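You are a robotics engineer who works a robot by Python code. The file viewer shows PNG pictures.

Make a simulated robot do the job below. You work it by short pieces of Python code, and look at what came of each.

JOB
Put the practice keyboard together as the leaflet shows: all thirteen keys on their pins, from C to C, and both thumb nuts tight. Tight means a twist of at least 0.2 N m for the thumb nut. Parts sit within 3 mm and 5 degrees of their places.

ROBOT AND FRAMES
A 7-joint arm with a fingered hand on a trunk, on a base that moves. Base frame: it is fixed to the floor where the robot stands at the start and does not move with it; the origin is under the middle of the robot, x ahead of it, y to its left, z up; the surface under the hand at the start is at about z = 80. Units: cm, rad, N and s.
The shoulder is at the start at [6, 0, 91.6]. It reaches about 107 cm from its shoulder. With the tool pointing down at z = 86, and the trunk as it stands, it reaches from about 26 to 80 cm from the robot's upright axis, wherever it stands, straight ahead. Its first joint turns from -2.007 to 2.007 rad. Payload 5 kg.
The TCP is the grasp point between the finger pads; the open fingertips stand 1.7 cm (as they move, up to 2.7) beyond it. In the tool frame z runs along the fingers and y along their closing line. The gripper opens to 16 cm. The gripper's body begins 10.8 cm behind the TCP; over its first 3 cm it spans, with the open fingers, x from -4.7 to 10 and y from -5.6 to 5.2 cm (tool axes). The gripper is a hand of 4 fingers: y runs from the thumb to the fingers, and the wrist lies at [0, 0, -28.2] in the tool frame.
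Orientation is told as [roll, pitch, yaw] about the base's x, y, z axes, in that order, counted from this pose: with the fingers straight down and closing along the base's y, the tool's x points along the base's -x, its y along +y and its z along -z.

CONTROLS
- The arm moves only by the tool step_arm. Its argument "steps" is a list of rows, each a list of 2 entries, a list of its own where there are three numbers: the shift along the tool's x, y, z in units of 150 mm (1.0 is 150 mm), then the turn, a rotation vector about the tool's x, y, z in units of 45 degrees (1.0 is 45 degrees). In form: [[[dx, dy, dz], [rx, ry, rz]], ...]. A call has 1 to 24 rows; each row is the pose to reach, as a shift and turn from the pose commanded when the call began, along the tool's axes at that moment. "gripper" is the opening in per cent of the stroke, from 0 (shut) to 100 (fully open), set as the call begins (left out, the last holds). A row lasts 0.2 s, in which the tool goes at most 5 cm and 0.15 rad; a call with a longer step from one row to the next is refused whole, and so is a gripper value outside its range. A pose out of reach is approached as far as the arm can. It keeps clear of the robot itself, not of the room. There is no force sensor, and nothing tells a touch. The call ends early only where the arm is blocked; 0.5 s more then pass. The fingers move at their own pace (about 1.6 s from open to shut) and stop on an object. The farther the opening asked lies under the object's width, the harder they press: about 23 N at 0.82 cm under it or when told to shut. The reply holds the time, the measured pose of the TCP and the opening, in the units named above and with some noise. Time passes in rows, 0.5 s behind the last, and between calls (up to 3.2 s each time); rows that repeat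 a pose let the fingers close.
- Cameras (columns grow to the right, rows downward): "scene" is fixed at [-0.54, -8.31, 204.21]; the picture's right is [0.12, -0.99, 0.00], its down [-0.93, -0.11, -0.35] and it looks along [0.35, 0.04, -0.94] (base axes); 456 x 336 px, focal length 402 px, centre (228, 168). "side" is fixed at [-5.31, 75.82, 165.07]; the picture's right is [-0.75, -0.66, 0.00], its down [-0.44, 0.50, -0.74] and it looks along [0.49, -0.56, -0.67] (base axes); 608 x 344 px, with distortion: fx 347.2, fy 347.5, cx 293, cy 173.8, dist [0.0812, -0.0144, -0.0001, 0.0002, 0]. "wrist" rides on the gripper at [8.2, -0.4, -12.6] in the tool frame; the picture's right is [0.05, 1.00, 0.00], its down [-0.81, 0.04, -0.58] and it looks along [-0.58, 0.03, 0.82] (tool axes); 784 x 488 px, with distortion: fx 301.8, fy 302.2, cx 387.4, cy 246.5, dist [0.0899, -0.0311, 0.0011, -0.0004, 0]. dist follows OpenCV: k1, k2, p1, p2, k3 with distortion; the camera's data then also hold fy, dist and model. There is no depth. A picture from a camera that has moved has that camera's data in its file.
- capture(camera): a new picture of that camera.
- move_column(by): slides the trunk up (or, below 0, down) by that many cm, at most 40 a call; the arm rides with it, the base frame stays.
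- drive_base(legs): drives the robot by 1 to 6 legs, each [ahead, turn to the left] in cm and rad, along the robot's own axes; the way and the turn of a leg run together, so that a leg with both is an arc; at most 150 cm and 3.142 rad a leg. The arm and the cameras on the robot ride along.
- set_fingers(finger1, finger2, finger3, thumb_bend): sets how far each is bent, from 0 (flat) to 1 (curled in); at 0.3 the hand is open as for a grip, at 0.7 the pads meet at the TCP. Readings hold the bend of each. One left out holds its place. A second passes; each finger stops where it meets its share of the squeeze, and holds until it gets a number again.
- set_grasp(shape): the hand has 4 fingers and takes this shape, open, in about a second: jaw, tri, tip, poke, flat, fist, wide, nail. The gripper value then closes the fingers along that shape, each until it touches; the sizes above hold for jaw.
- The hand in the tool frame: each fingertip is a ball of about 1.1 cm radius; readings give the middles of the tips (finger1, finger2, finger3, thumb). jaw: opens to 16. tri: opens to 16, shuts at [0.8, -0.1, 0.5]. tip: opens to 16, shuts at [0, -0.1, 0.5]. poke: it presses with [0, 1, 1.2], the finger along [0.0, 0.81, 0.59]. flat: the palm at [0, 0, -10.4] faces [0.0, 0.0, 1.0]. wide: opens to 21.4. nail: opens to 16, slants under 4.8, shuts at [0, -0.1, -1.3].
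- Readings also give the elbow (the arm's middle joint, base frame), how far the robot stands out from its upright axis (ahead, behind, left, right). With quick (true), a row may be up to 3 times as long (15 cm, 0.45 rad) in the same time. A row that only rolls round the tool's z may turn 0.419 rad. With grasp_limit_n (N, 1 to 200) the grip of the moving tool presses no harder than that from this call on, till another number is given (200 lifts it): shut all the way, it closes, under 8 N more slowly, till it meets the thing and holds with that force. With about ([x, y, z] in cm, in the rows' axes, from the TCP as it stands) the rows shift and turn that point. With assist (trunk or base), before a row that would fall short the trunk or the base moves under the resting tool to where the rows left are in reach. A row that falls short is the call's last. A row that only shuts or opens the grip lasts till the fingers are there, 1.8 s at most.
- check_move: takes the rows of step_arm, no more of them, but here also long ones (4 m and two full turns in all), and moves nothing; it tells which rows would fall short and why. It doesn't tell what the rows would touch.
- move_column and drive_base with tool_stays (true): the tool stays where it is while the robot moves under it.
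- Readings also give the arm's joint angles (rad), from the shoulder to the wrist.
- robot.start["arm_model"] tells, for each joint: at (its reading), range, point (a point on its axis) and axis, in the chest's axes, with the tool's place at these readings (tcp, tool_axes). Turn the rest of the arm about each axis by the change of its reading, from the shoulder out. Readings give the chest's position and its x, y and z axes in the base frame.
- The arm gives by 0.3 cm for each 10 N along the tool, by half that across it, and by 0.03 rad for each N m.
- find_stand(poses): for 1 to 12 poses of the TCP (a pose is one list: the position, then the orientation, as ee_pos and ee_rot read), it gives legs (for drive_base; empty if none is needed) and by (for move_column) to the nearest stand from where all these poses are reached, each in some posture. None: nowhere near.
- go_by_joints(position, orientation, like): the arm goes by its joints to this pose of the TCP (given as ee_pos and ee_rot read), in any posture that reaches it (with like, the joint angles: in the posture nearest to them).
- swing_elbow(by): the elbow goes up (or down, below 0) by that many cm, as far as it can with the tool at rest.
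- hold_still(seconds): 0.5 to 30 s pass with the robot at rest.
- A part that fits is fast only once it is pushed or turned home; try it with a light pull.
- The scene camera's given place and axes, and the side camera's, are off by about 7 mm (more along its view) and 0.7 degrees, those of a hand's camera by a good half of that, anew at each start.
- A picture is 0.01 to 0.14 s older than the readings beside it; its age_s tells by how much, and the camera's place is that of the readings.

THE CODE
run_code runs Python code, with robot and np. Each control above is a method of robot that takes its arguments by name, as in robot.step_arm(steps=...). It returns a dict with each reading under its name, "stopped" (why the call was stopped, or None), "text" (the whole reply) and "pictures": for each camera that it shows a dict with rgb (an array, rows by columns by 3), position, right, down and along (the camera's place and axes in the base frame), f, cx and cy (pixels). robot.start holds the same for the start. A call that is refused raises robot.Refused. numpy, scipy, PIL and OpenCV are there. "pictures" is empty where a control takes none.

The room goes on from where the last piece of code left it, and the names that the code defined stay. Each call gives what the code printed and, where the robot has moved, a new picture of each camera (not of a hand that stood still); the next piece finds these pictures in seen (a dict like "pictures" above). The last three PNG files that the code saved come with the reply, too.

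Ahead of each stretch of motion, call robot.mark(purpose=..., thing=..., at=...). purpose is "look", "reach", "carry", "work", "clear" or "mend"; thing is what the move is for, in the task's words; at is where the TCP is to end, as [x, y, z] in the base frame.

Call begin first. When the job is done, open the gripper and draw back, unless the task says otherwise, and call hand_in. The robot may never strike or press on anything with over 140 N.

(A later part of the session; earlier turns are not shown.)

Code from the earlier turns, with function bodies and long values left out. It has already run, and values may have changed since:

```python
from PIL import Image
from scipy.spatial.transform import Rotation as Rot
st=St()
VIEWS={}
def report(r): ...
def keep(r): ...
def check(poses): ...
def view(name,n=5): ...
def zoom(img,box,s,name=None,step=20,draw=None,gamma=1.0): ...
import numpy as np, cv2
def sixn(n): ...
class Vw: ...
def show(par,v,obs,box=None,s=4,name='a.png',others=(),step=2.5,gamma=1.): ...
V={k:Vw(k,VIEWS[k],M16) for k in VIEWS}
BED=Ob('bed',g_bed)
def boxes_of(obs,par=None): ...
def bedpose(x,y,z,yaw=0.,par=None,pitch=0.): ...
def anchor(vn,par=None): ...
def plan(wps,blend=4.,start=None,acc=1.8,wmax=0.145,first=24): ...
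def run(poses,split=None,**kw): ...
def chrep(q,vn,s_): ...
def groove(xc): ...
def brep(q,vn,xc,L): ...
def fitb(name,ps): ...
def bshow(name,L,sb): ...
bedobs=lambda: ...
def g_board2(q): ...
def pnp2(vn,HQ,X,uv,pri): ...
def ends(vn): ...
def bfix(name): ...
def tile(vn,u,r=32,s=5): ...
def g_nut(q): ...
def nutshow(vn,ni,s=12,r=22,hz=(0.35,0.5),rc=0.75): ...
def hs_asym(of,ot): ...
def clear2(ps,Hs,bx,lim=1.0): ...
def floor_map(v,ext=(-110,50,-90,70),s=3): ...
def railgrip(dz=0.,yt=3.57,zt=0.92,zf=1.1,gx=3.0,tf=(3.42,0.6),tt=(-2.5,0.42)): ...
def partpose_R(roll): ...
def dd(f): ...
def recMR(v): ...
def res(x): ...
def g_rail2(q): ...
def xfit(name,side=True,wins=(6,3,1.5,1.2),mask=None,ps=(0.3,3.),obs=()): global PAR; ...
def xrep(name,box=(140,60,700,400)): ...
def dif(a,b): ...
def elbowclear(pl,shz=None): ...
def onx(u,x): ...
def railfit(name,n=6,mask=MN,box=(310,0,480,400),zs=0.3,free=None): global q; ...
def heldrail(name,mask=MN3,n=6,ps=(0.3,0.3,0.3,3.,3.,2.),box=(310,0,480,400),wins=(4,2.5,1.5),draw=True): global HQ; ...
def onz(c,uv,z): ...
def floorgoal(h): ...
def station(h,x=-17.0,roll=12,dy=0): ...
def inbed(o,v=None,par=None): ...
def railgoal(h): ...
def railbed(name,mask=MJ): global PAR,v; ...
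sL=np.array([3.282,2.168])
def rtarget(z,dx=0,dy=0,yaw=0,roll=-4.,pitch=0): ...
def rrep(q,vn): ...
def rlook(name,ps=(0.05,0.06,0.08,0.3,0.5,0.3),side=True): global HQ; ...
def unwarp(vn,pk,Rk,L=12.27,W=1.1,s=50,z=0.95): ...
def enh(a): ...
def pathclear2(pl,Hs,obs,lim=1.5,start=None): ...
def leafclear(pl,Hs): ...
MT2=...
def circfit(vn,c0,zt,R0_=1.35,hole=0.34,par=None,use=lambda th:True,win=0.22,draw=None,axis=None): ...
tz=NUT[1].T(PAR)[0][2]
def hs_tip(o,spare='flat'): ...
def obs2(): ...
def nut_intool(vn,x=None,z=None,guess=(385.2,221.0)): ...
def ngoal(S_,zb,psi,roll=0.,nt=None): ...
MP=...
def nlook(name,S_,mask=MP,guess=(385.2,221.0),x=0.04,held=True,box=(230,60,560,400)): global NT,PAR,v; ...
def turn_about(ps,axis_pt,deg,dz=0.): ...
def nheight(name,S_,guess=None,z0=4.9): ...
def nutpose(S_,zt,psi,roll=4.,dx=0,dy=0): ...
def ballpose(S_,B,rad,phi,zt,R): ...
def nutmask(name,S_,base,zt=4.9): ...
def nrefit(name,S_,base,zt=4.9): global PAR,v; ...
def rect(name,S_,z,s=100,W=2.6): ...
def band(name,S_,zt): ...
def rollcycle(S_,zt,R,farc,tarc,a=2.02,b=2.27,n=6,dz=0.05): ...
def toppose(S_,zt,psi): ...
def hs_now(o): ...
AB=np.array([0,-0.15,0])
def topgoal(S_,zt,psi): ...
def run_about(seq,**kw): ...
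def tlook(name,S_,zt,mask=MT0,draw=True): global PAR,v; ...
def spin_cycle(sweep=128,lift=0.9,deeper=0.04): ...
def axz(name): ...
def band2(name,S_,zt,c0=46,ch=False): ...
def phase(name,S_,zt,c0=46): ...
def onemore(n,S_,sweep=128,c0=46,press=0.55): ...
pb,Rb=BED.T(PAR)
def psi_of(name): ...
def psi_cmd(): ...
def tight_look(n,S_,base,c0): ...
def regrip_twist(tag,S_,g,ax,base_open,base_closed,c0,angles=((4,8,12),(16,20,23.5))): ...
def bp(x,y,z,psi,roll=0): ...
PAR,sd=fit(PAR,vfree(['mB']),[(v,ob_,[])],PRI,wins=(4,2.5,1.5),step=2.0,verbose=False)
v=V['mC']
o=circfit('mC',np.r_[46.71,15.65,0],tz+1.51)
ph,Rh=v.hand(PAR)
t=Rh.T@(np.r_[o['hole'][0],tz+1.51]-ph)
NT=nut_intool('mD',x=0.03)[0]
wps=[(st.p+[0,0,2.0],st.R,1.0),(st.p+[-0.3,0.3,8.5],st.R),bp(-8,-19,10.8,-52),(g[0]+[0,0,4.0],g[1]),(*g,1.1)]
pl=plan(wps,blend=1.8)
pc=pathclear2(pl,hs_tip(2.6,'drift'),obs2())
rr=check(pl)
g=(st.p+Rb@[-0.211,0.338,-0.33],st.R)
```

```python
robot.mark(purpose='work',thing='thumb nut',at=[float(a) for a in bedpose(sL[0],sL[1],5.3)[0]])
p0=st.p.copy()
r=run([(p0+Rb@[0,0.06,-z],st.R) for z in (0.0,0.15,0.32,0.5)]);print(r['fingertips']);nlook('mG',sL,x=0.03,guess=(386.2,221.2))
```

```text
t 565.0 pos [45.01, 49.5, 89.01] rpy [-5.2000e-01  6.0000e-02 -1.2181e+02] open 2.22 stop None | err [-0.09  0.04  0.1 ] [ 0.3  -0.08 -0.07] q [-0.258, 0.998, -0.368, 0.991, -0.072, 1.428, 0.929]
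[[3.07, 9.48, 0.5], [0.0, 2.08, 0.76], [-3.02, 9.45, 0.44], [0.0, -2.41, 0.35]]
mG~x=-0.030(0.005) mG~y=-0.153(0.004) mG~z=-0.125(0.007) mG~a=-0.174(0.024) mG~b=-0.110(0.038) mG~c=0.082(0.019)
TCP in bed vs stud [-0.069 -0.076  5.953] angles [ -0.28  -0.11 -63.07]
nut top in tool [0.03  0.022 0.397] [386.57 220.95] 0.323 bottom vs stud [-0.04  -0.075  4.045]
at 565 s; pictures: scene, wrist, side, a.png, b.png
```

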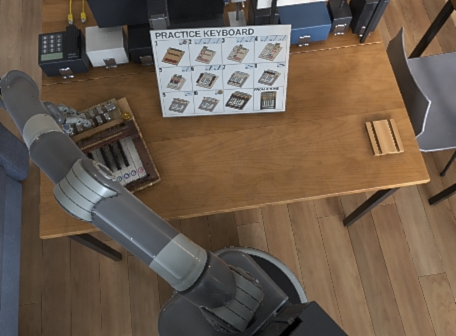

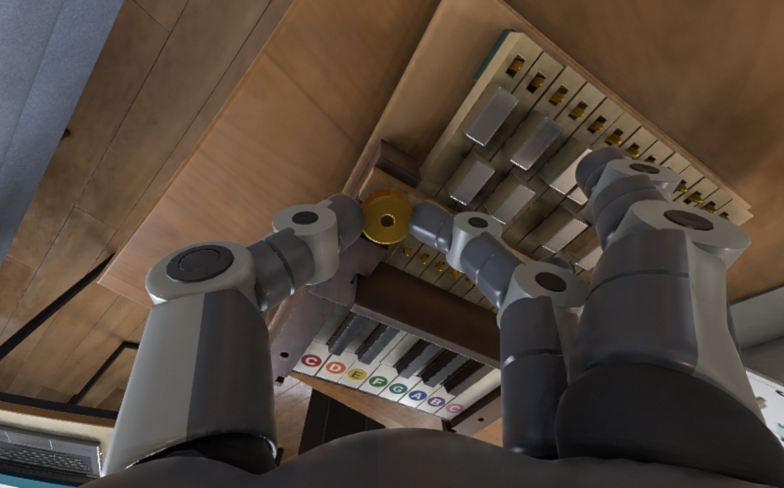

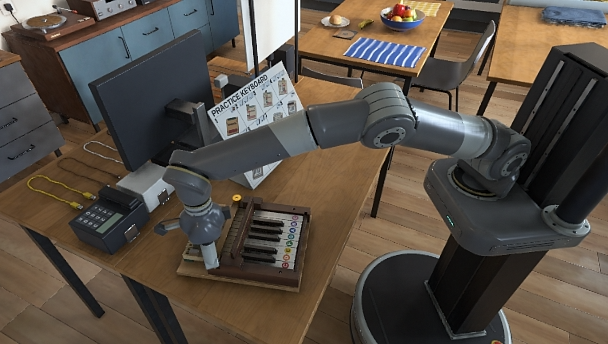

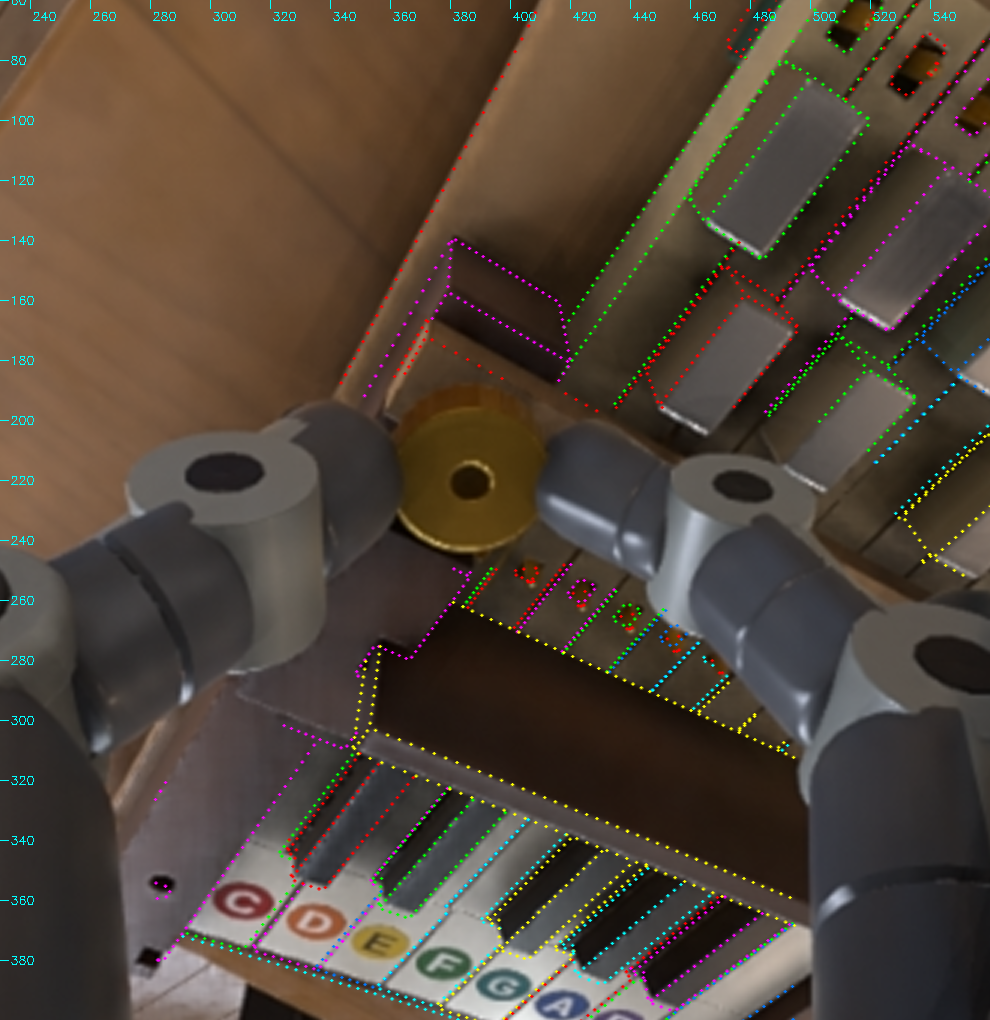

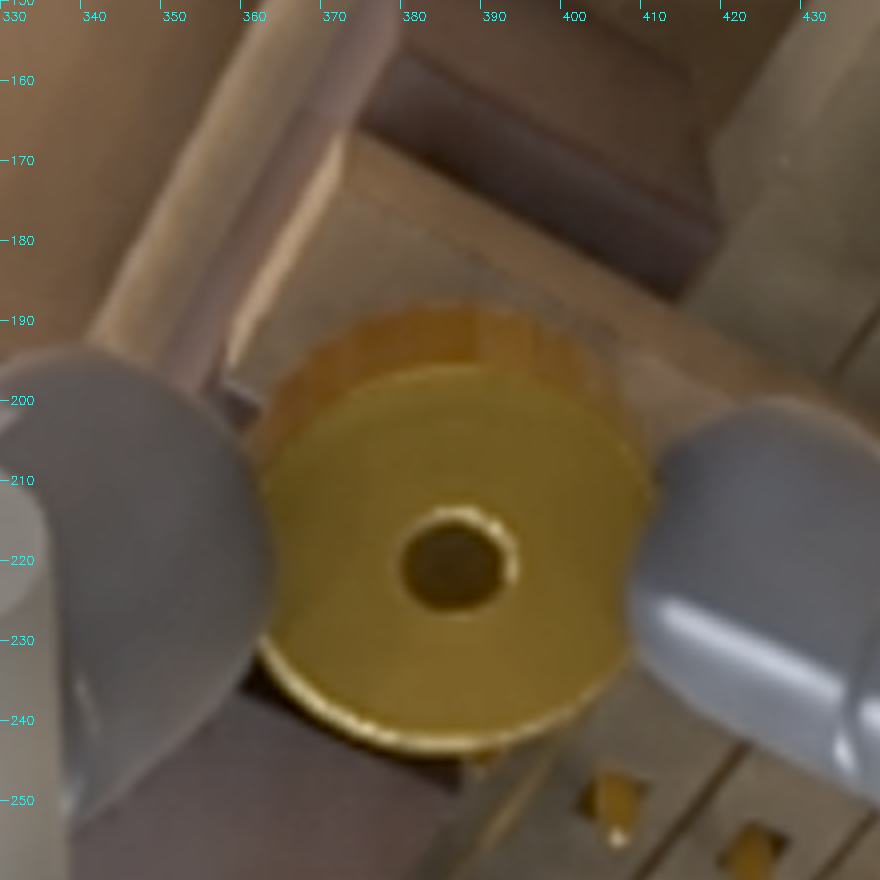

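```python
import inspect
nlook('mH',sL,x=0.03,guess=(386.5,221))
print({k:st.last[k] for k in ['ee_pos','ee_rot','opening','joint angles','fingertips']})
```

```text
mH~x=-0.033(0.005) mH~y=-0.154(0.004) mH~z=-0.126(0.007) mH~a=-0.172(0.024) mH~b=-0.115(0.038) mH~c=0.091(0.019)
TCP in bed vs stud [-0.071 -0.076  5.952] angles [ -0.28  -0.1  -63.06]
nut top in tool [0.03  0.022 0.399] [386.56 220.93] 0.323 bottom vs stud [-0.042 -0.074  4.043]
{'ee_pos': [45.01, 49.5, 89.01], 'ee_rot': [-0.009, 0.001, -2.126], 'opening': 2.22, 'joint angles': [-0.258, 0.998, -0.368, 0.991, -0.072, 1.428, 0.929], 'fingertips': [[3.07, 9.48, 0.5], [0.0, 2.08, 0.76], [-3.02, 9.45, 0.44], [0.0, -2.41, 0.35]]}
at 565 s; pictures: a.png, b.png
```

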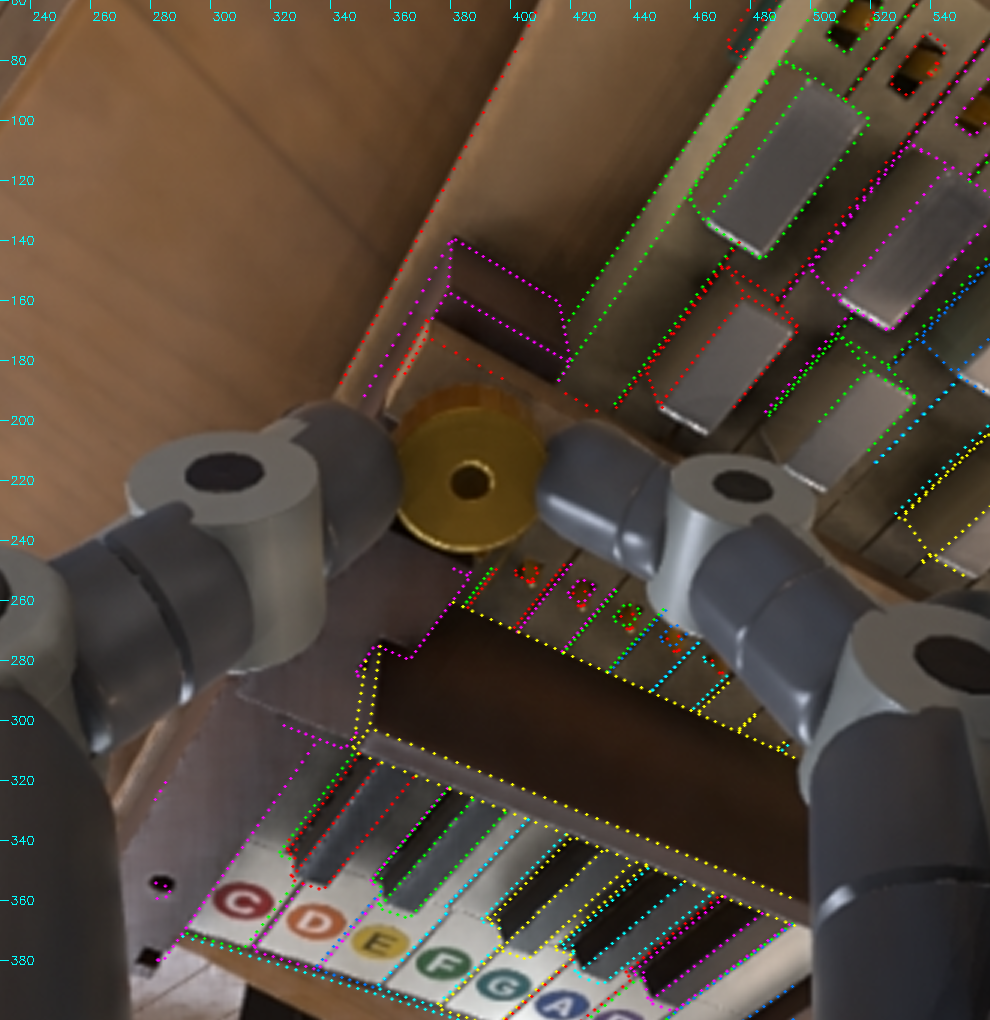

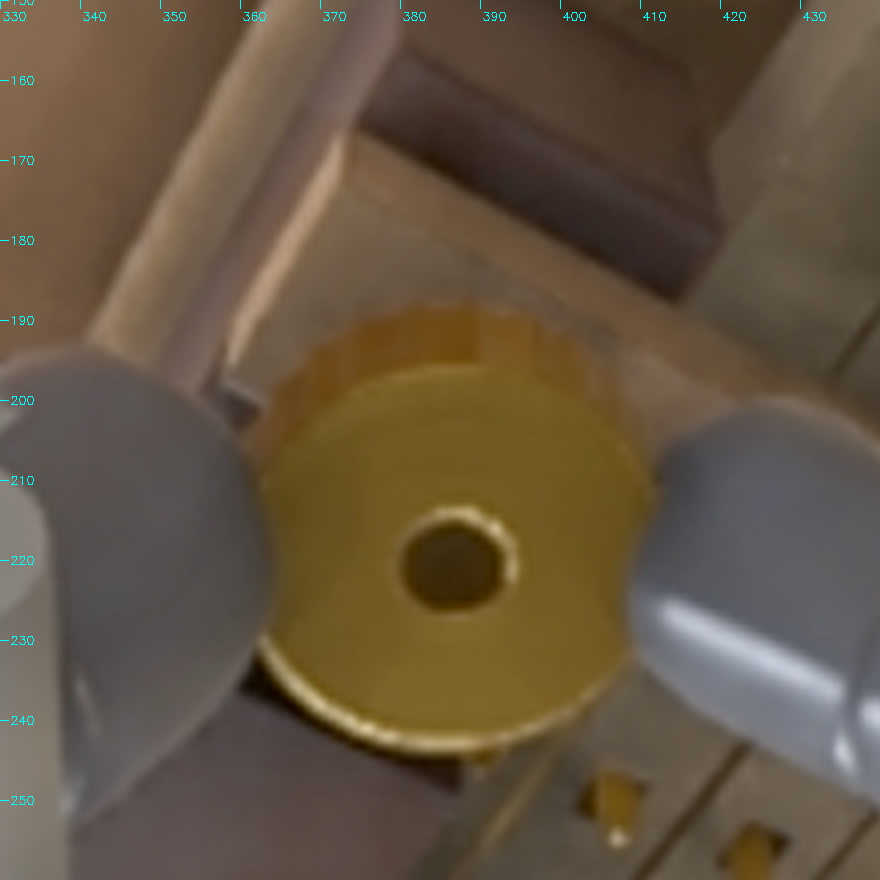

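```python
pb,Rb=BED.T(PAR)
print('commanded in bed vs stud',(Rb.T@(st.p-pb)-np.r_[sL,0]).round(3), psi_cmd())
ph,Rh=V['mH'].hand(PAR)
obs=obs2();bxs=boxes_of(obs)
for psi,z in [(-63,5.95),(-66,5.75),(-70,5.55),(-75,5.4),(-80,5.35),(-86,5.3)]:
    g=ngoal(sL,z-1.91,psi)
    print(psi,z,clear2(g,hs_tip(2.3,'both'),bxs,lim=1.2))
```

```text
commanded in bed vs stud [ 0.017 -0.021  5.94 ] -63.16835871173305
-63 5.95 {'sE': (0.88, '1'), 'sF': (1.2, '1'), 'sk1': (0.91, '3'), 'scL': (0.37, 'T')}
-66 5.75 {'sE': (0.68, '1'), 'sF': (0.86, '1'), 'sk1': (0.87, '3'), 'scL': (0.39, 'T'), 'xr': (0.97, '3')}
-70 5.55 {'sE': (0.48, '1'), 'sF': (0.52, '1'), 'sk1': (1.1, '3'), 'sk4': (1.12, '2'), 'scL': (0.48, 'T'), 'xr': (0.76, '3')}
-75 5.4 {'sE': (0.35, '1'), 'sF': (0.33, '1'), 'sk1': (1.03, '1'), 'sk4': (1.11, '2'), 'scL': (0.65, 'T'), 'xr': (0.61, '3')}
-80 5.35 {'sE': (0.49, '1'), 'sF': (0.36, '1'), 'sk1': (0.53, '1'), 'sk4': (1.19, '2'), 'scL': (0.85, 'T'), 'xr': (0.61, '2')}
-86 5.3 {'sE': (1.11, '1'), 'sF': (0.84, '1'), 'sk1': (0.3, '1'), 'scL': (1.08, 'T'), 'sboard': (1.15, '3'), 'xr': (0.56, '2')}
at 565 s; pictures: none, as the robot has not moved
```

```python
axis_pt=st.p+st.R@NT
d=Rb@np.array([0.03,0.05,0])
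def tg(deg,dz,f=1.):
    p,R=turn_about((st.p,st.R),axis_pt,deg,dz);return (p+d*f,R)
pl=[tg(-0.7,-0.08,0.6),tg(-2,-0.2),tg(-4,-0.34),tg(-6.5,-0.47),tg(-9.5,-0.57),tg(-13.5,-0.63),tg(-18,-0.65),tg(-21.5,-0.66),tg(-23,-0.66)]
robot.mark(purpose='work',thing='thumb nut',at=[round(float(x),1) for x in pl[-1][0]])
r=run(pl)
nlook('mI',sL,x=0.03,guess=(386.5,221))
print(r['fingertips'])
```

```text
t 567.1 pos [44.99, 49.42, 88.51] rpy [-4.6000e-01 -6.0000e-02 -1.4502e+02] open 2.15 stop None | err [-0.11 -0.11  0.26] [ 0.13 -0.13 -0.27] q [-0.298, 1.019, -0.454, 0.998, 0.01, 1.426, 1.3]
mI~x=-0.072(0.004) mI~y=0.040(0.003) mI~z=-0.148(0.007) mI~a=-0.404(0.028) mI~b=0.028(0.022) mI~c=0.449(0.012)
TCP in bed vs stud [-0.07   0.029  5.347] angles [ -0.15  -0.31 -86.01]
nut top in tool [0.03  0.041 0.309] [386.94 221.87] 0.313 bottom vs stud [-0.047 -0.005  3.528]
[[3.07, 9.48, 0.5], [0.0, 2.08, 0.76], [-3.02, 9.45, 0.44], [-0.02, -2.31, 0.24]]
at 567 s; pictures: scene, wrist, side, a.png, b.png
```

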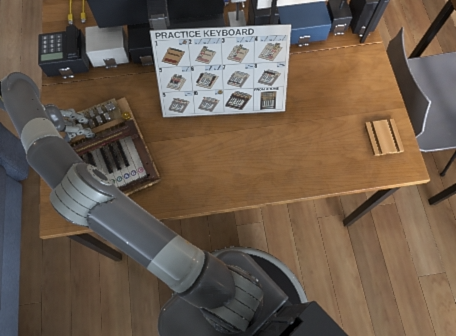

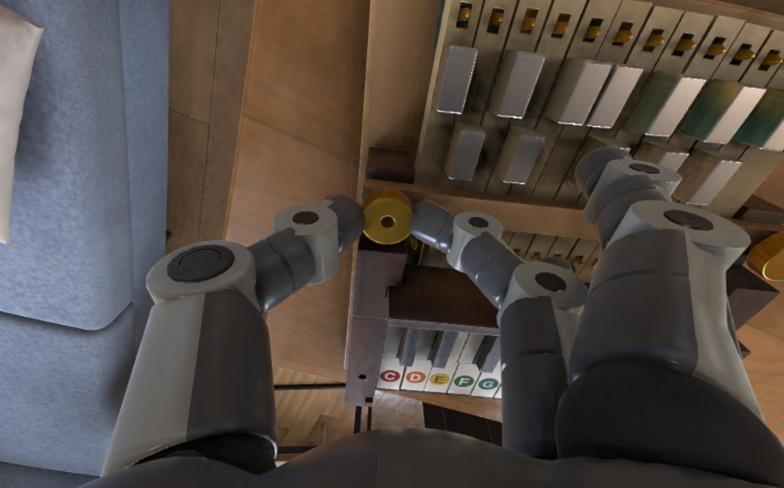

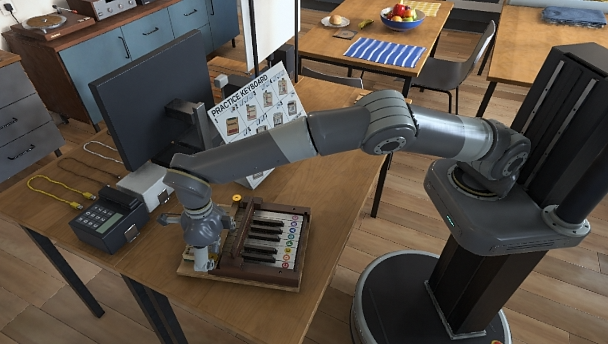

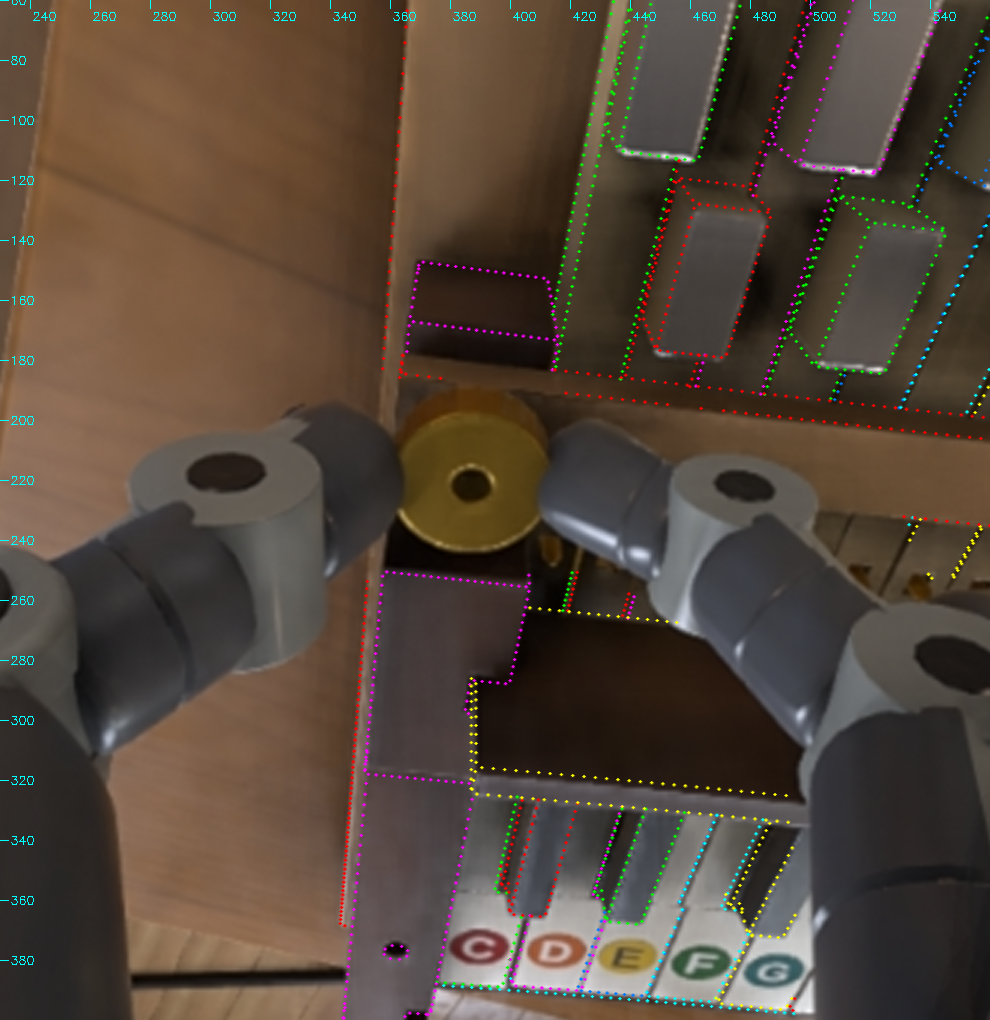

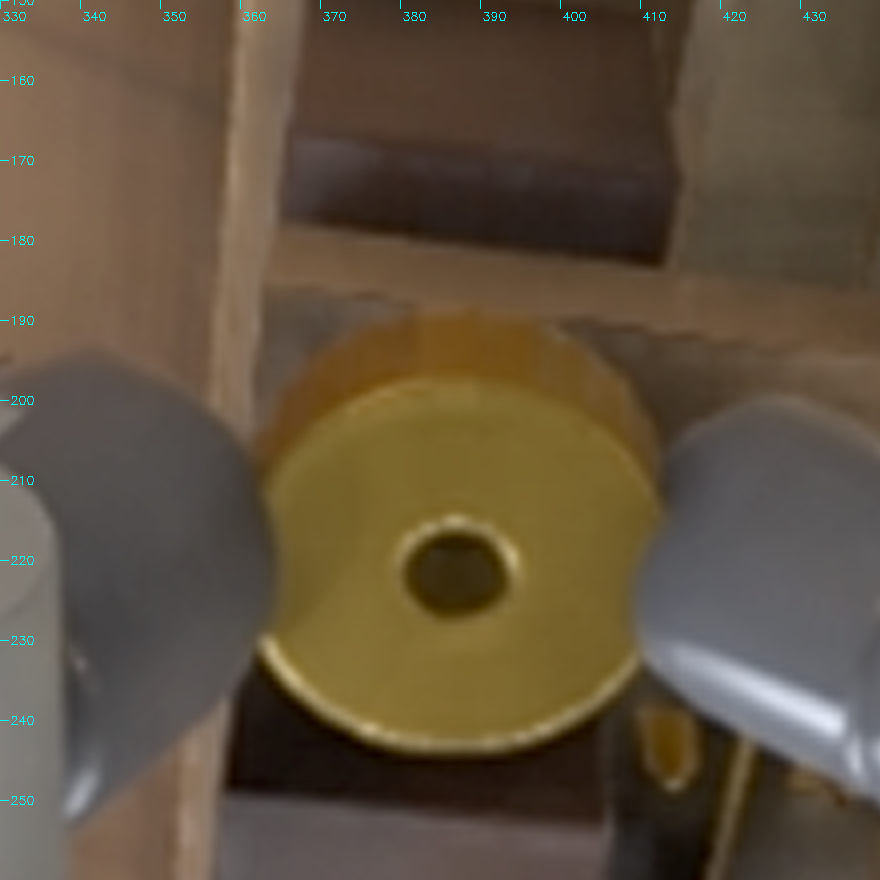

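```python
p0,R0_=st.p.copy(),st.R.copy()
pl=[(p0,R0_),(p0+[0,0,0.05],R0_),(p0+[0,0,0.5],R0_),(p0+[0,0,1.3],R0_),(p0+[0,0,2.0],R0_),(p0+[0,0,2.2],R0_)]
robot.mark(purpose='work',thing='thumb nut',at=[round(float(x),1) for x in pl[-1][0]])
r=run(pl,gripper=22)
print(r['fingertips'])
view('mJ',8);nrefit('mJ',sL,MT2,5.0)
print('commanded',(Rb.T@(st.p-pb)-np.r_[sL,0]).round(3),psi_cmd())
show(PAR,V['mJ'],obs2(),(230,60,560,400),3,'a.png')
```

```text
t 569.4 pos [45.08, 49.68, 90.61] rpy [-5.700e-01  6.000e-02 -1.449e+02] open 3.6 stop None | err [-0.02  0.15  0.16] [ 0.29 -0.16 -0.16] q [-0.298, 0.997, -0.459, 0.977, -0.01, 1.471, 1.286]
[[2.99, 12.43, -1.48], [0.03, 2.8, 0.57], [-2.98, 12.38, -1.57], [0.04, -3.03, 0.38]]
mJ TCP vs stud [0.081 0.157 7.502] angles [-6.100e-01 -3.000e-02 -8.637e+01]  nut top z 5.028 (bottom 3.518)  side offset 0.020  hole r 0.305
commanded [0.051 0.042 7.48 ] -86.16835871173302
at 569 s; pictures: scene, wrist, side, a.png
```

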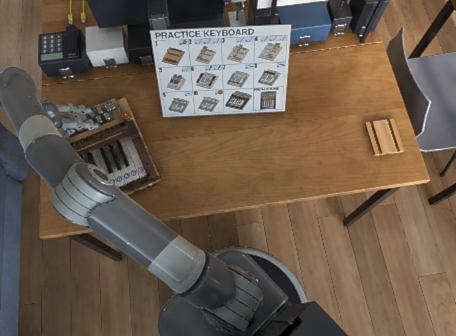

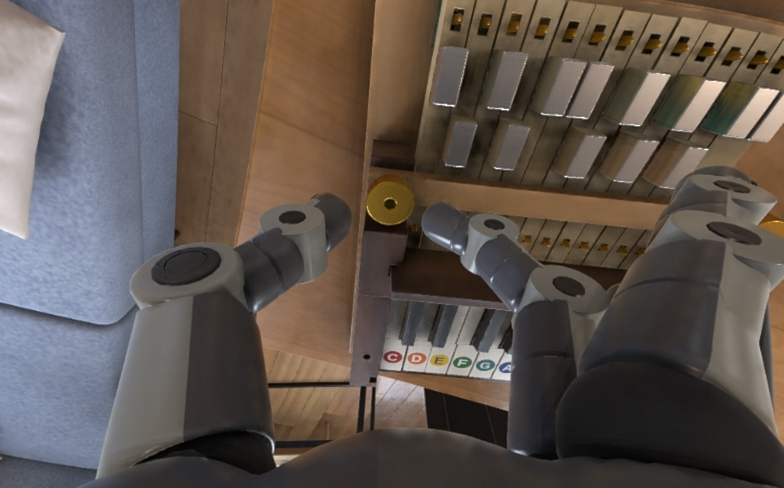

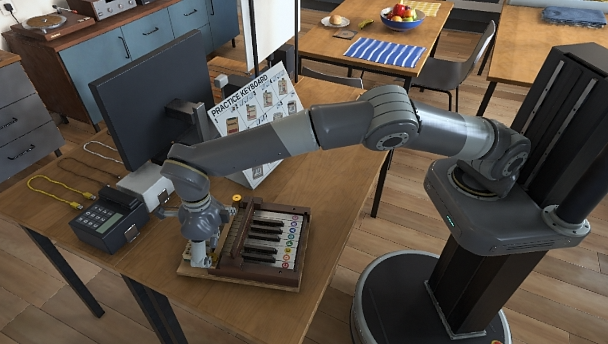

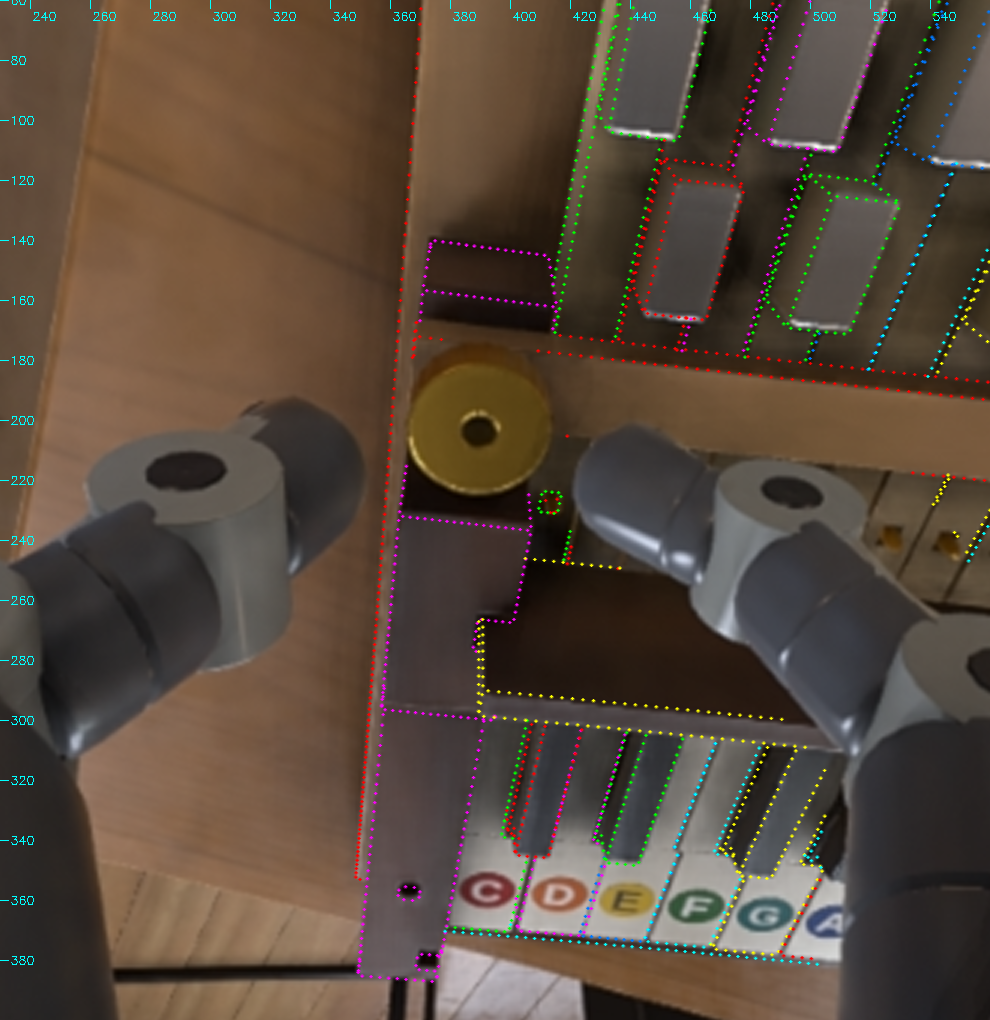

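```python
print([ (j['range']) for j in robot.start['arm_model']['joints']] if 'joints' in robot.start['arm_model'] else robot.start['arm_model'].keys())
anchor('mJ')
for psi in range(-86,145,21):
    g=topgoal(sL,6.45,psi)
    print(psi,clear2(g,hs_tip(0,'both'),bxs,lim=1.5))
pl=[topgoal(sL,7.4,a) for a in np.linspace(-86,124,10)[1:]]
check(pl)
```

```text
dict_keys(['at', 'range', 'point', 'axis', 'slides', 'tcp', 'tool_axes'])
anchor shift [-0.035  0.114  0.022] rot [ 0.27 -0.07 -0.21]
-86 {'sk1': (1.4, '1'), 'scL': (1.3, 'T'), 'sboard': (1.21, '3')}
-65 {'sE': (1.38, '1'), 'sk1': (1.45, '3'), 'scL': (0.97, 'T')}
-44 {'sE': (1.47, '3'), 'sF': (1.39, '3'), 'scL': (0.71, 'T')}
-23 {'sE': (1.45, '3'), 'scL': (0.54, 'T')}
-2 {'scL': (0.48, 'T'), 'sboard': (1.26, 'T')}
19 {'scL': (0.52, 'T'), 'sboard': (1.24, 'T')}
40 {'scL': (0.66, 'T')}
61 {'scL': (0.91, 'T')}
82 {'scL': (1.23, 'T')}
103 {'scL': (1.24, '2')}
124 {'scL': (0.89, '2')}
9 rows; check: every row is in reach
fingertips at the last pose, as now bent (base frame): [[32.3, 51.9, 91.9], [42.3, 50.6, 89.9], [34.8, 57.4, 91.9], [47.6, 48.2, 90.1]]
at 569 s; pictures: scene, wrist, side
```

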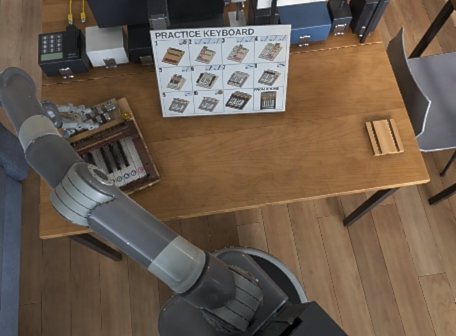

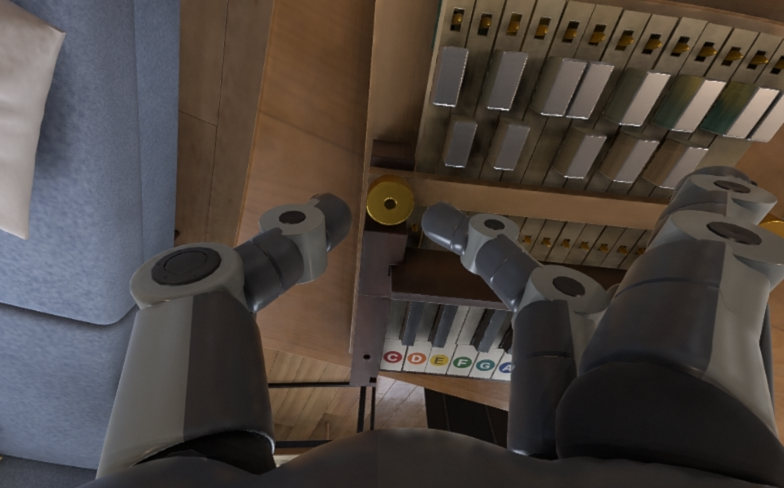

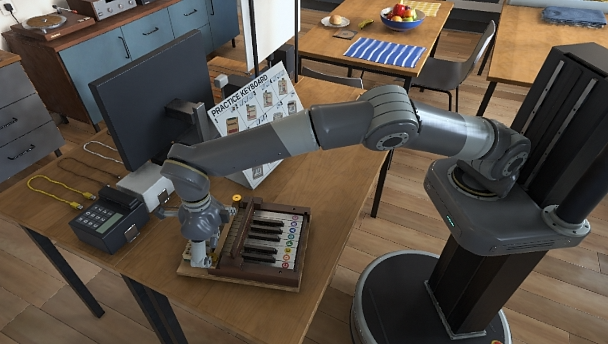

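```python
print(robot.start['arm_model']['range'])
s=seen['scene']
def onz_(s,u,v_,z):
    d=np.array(s['along'])+np.array(s['right'])*(u-s['cx'])/s['f']+np.array(s['down'])*(v_-s['cy'])/s['f'];p=np.array(s['position']);return p+d*(z-p[2])/d[2]
c=bedpose(sL[0],sL[1],0)[0]
for u,v_ in [(48,78),(88,70),(95,68),(130,62)]:
    X=onz_(s,u,v_,81);print(X.round(1),np.linalg.norm((X-c)[:2]).round(1))
```

```text
[[-1.95477, 1.95477], [-0.31416, 2.70526], [-2.56563, 2.56563], [0.03491, 2.56563], [-2.86234, 2.86234], [-2.86234, 2.86234], [-3.00197, 3.00197]]
[71.8 64.9 81. ] 30.9
[76.8 51.5 81. ] 31.8
[77.9 49.2 81. ] 32.8
[81.9 37.2 81. ] 38.8
at 569 s; pictures: none, as the robot has not moved
```

```python
def run_poses_about(pl,**kw):
    c0=st.p+st.R@AB
    rows=[[(st.R.T@(p+R@AB-c0)/15).tolist(),(Rot.from_matrix(st.R.T@R).as_rotvec()/(np.pi/4)).tolist()] for p,R in pl]
    r=robot.step_arm(steps=rows,about=AB.tolist(),**kw);keep(r);st.p,st.R=pl[-1];report(r)
    if r['stopped']: print(r['text'][:400]);raise RuntimeError(r['stopped'])
    return r
zt0=5.03+1.92-0.5
pl=[topgoal(sL,7.45,-82)]+[topgoal(sL,7.45,a) for a in np.linspace(-82,114,10)[1:]]+[topgoal(sL,6.9,114),topgoal(sL,zt0,114)]+[topgoal(sL,zt0,a) for a in np.r_[106,np.linspace(106,-78,9)[1:],-86]]
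print(len(pl))
robot.mark(purpose='work',thing='thumb nut',at=[round(float(x),1) for x in pl[-1][0]])
r=run_poses_about(pl,gripper=0,grasp_limit_n=10)
print(r['fingertips'])
tlook('mK',sL,5.0)
zs=[axz('mK')[2]];names=['mK'];phs=[phase('mK',sL,zs[-1]-1.92,4)]
Image.fromarray(np.vstack([band2('mJ',sL,5.03,4),band2('mK',sL,zs[-1]-1.92,4)])).save('b.png')
```

```text
22
t 574.4 pos [44.99, 49.35, 89.87] rpy [ 6.0000e-02 -1.7000e-01 -1.4421e+02] open 0.0 stop None | err [-0.17 -0.    0.45] [-0.15  0.11  0.36] q [-0.298, 1.004, -0.456, 0.984, -0.019, 1.463, 1.283]
[[2.98, 9.41, 0.43], [0.02, 0.88, 0.6], [-3.06, 9.59, 0.38], [0.04, -1.09, 0.28]]
mK axis point vs stud [-0.147  0.047  6.788] commanded z 6.450 angles [ 1.300e-01  5.000e-02 -8.565e+01] med 0.4
at 574 s; pictures: scene, wrist, side, a.png, b.png
```

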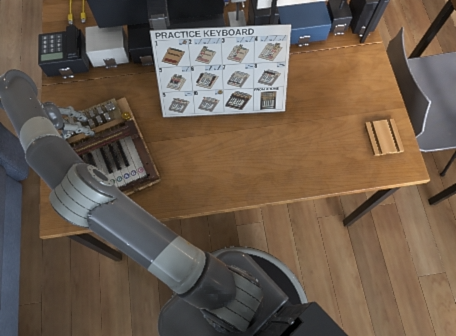

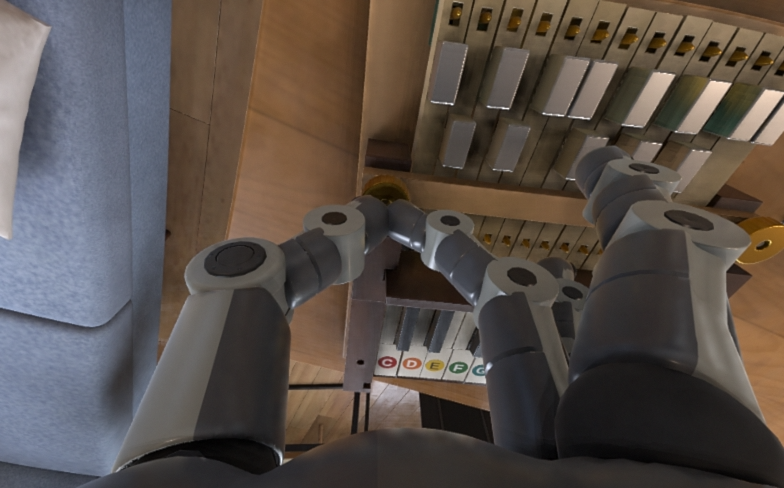

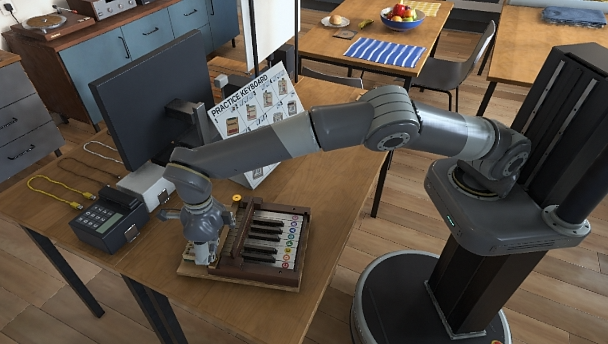

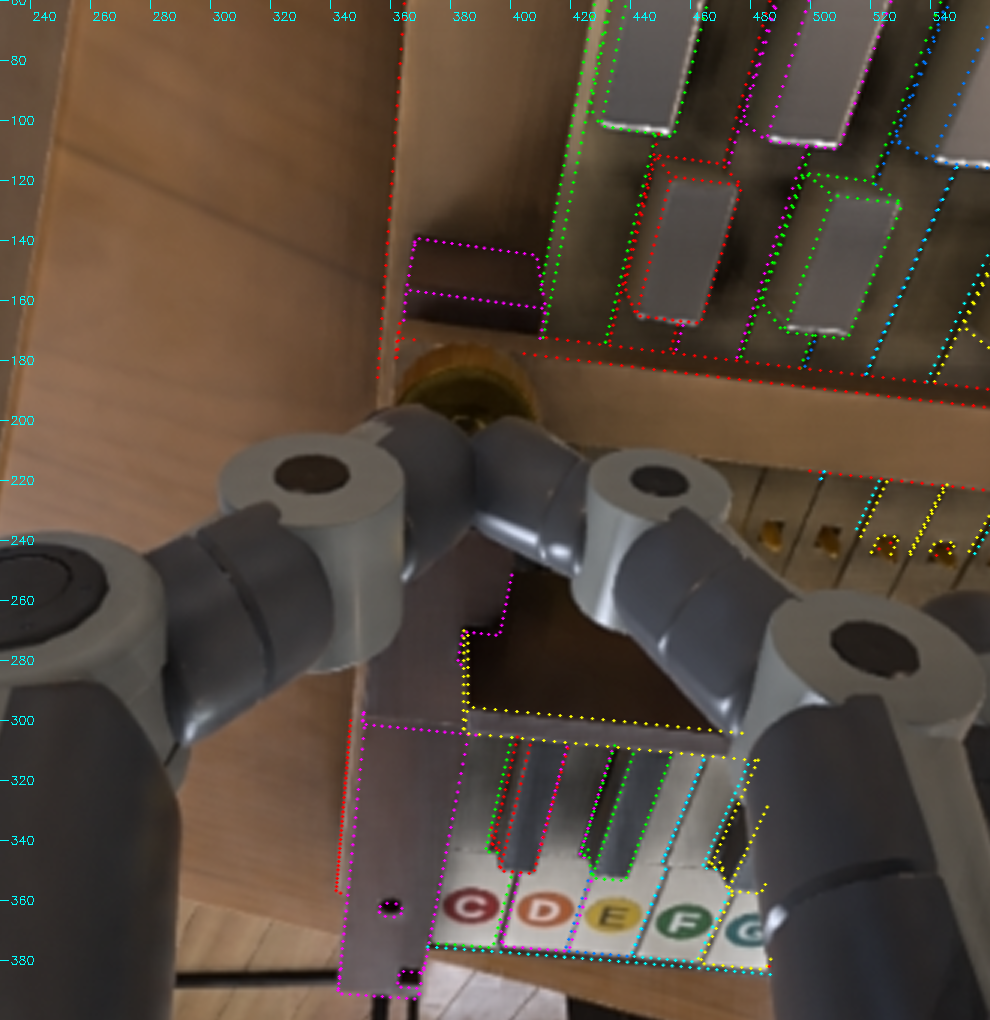

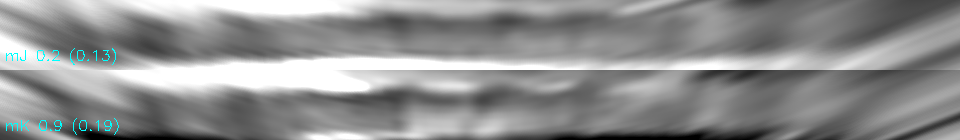

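```python
def cycleL(zp,hi=114,lo=-86,S_=sL,dxy=(0.05,0)):
    S2=np.array(S_)+dxy;pb,Rb=BED.T(PAR);zc=(Rb.T@(st.p-pb))[2];zu=zp+0.95
    n=int(np.ceil((hi-lo)/23.5));m=int(np.ceil((hi-lo-16)/23.5))
    pl=[topgoal(S2,zc+0.55,lo),topgoal(S2,zu,lo)]+[topgoal(S2,zu,a) for a in np.linspace(lo,hi,n+1)[1:]]+[topgoal(S2,zp+0.42,hi),topgoal(S2,zp,hi)]+[topgoal(S2,zp,a) for a in np.r_[np.linspace(hi-8,lo+8,m+1),lo]]
    return run_poses_about(pl)
def moreL(n,press=0.5,**kw):
    r=cycleL(zs[-1]-0.05-press,**kw);tlook(n,sL,zs[-1]-1.85,draw=False);zs.append(axz(n)[2]);names.append(n)
    phs.append(phase(n,sL,zs[-1]-1.85,4));print('   z',np.round(zs,3),'phase',np.round(phs,1),r['fingertips'])
    Image.fromarray(np.vstack([band2(n,sL,z-1.85,4) for n,z in list(zip(names,zs))[-6:]])).save('a.png')
robot.mark(purpose='work',thing='thumb nut',at=[45.2,49.4,89.7])
moreL('mL');moreL('mM')
zoom(VIEWS['mM']['rgb'],(330,150,440,260),8,'b.png',10,gamma=0.7)
```

```text
t 579.4 pos [45.07, 49.33, 89.77] rpy [   0.      0.29 -144.44] open 0.0 stop None | err [-0.14 -0.05  0.56] [ 0.17 -0.23  0.13] q [-0.298, 1.002, -0.452, 0.993, -0.014, 1.445, 1.292]
mL axis point vs stud [-0.07   0.025  6.719] commanded z 6.238 angles [ -0.1   -0.21 -85.63] med 0.41
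   z [6.788 6.719] phase [0.9 5.2] [[3.0, 9.39, 0.34], [0.02, 0.88, 0.6], [-3.06, 9.59, 0.38], [0.04, -1.09, 0.28]]
t 584.3 pos [44.9, 49.38, 89.71] rpy [ 0.0000e+00 -6.0000e-02 -1.4404e+02] open 0.0 stop None | err [-0.31  0.    0.57] [-0.03  0.05  0.53] q [-0.297, 1.005, -0.449, 0.984, -0.023, 1.457, 1.285]
mM axis point vs stud [-0.13   0.041  6.652] commanded z 6.169 angles [-3.000e-02 -2.400e-01 -8.499e+01] med 0.37
   z [6.788 6.719 6.652] phase [ 0.9  5.2 14.3] [[3.0, 9.39, 0.34], [0.02, 0.88, 0.6], [-3.06, 9.59, 0.38], [0.04, -1.09, 0.28]]
at 584 s; pictures: scene, wrist, side, a.png, b.png
```

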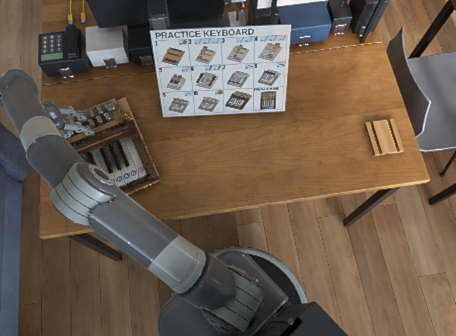

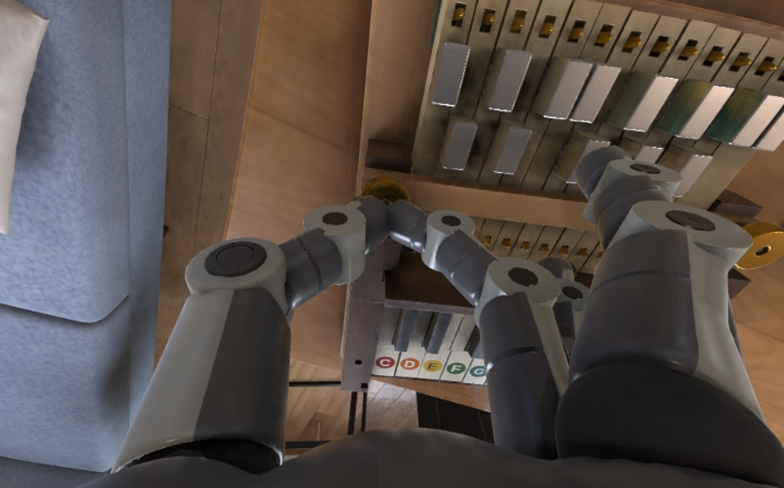

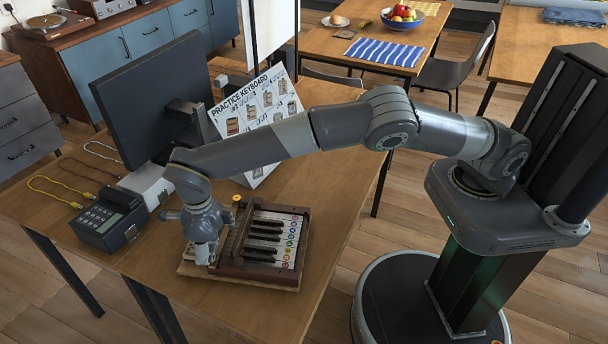

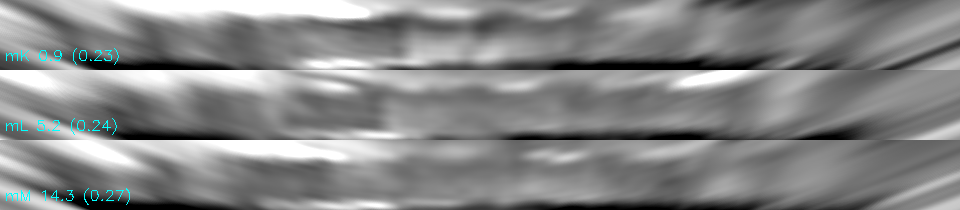

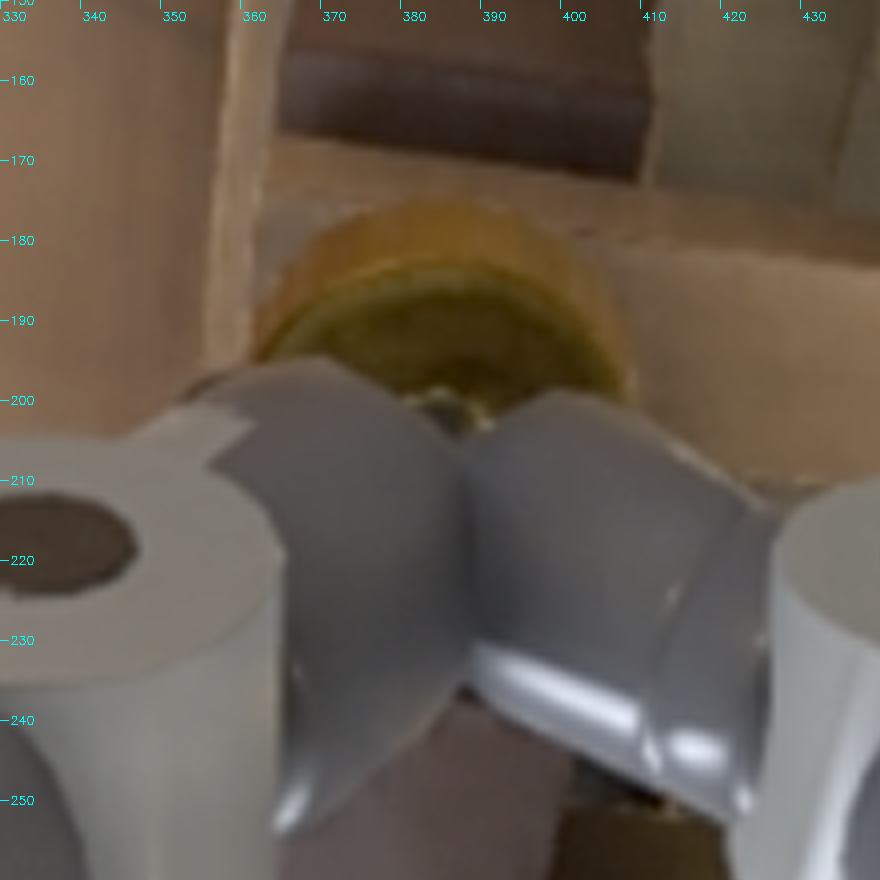

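```python
robot.mark(purpose='work',thing='thumb nut',at=[45.2,49.4,89.5])
moreL('mN');moreL('mO');moreL('mP')
show(PAR,V['mP'],obs2(),(230,60,560,400),3,'b.png')
```

```text
t 589.2 pos [44.89, 49.42, 89.66] rpy [-6.0000e-02  1.7000e-01 -1.4416e+02] open 0.0 stop None | err [-0.32  0.04  0.58] [ 0.15 -0.11  0.42] q [-0.297, 1.0, -0.449, 0.995, -0.016, 1.443, 1.29]
mN axis point vs stud [-0.096  0.106  6.634] commanded z 6.102 angles [ 1.100e-01 -8.000e-02 -8.498e+01] med 0.38
   z [6.788 6.719 6.652 6.634] phase [ 0.9  5.2 14.3  3.5] [[3.0, 9.39, 0.34], [0.02, 0.88, 0.6], [-3.06, 9.59, 0.38], [0.04, -1.09, 0.28]]
t 594.1 pos [44.97, 49.46, 89.63] rpy [ 6.0000e-02  2.3000e-01 -1.4433e+02] open 0.0 stop None | err [-0.24  0.08  0.57] [ 0.09 -0.22  0.24] q [-0.297, 1.002, -0.447, 0.993, -0.017, 1.443, 1.293]
mO axis point vs stud [-0.098  0.099  6.587] commanded z 6.084 angles [  0.16   0.   -85.29] med 0.38
   z [6.788 6.719 6.652 6.634 6.587] phase [ 0.9  5.2 14.3  3.5 11.7] [[2.95, 9.55, 0.36], [0.02, 0.88, 0.6], [-3.06, 9.59, 0.38], [0.04, -1.09, 0.28]]
t 599.1 pos [44.95, 49.46, 89.58] rpy [ 1.1000e-01  2.3000e-01 -1.4439e+02] open 0.0 stop None | err [-0.26  0.08  0.57] [ 0.04 -0.25  0.19] q [-0.297, 1.002, -0.447, 0.995, -0.019, 1.443, 1.295]
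mP axis point vs stud [-0.126  0.07   6.497] commanded z 6.037 angles [ 3.000e-02 -1.000e-01 -8.545e+01] med 0.42
   z [6.788 6.719 6.652 6.634 6.587 6.497] phase [ 0.9  5.2 14.3  3.5 11.7  2.3] [[2.99, 9.44, 0.43], [0.02, 0.88, 0.6], [-3.06, 9.59, 0.38], [0.04, -1.09, 0.28]]
at 599 s; pictures: scene, wrist, side, a.png, b.png
```

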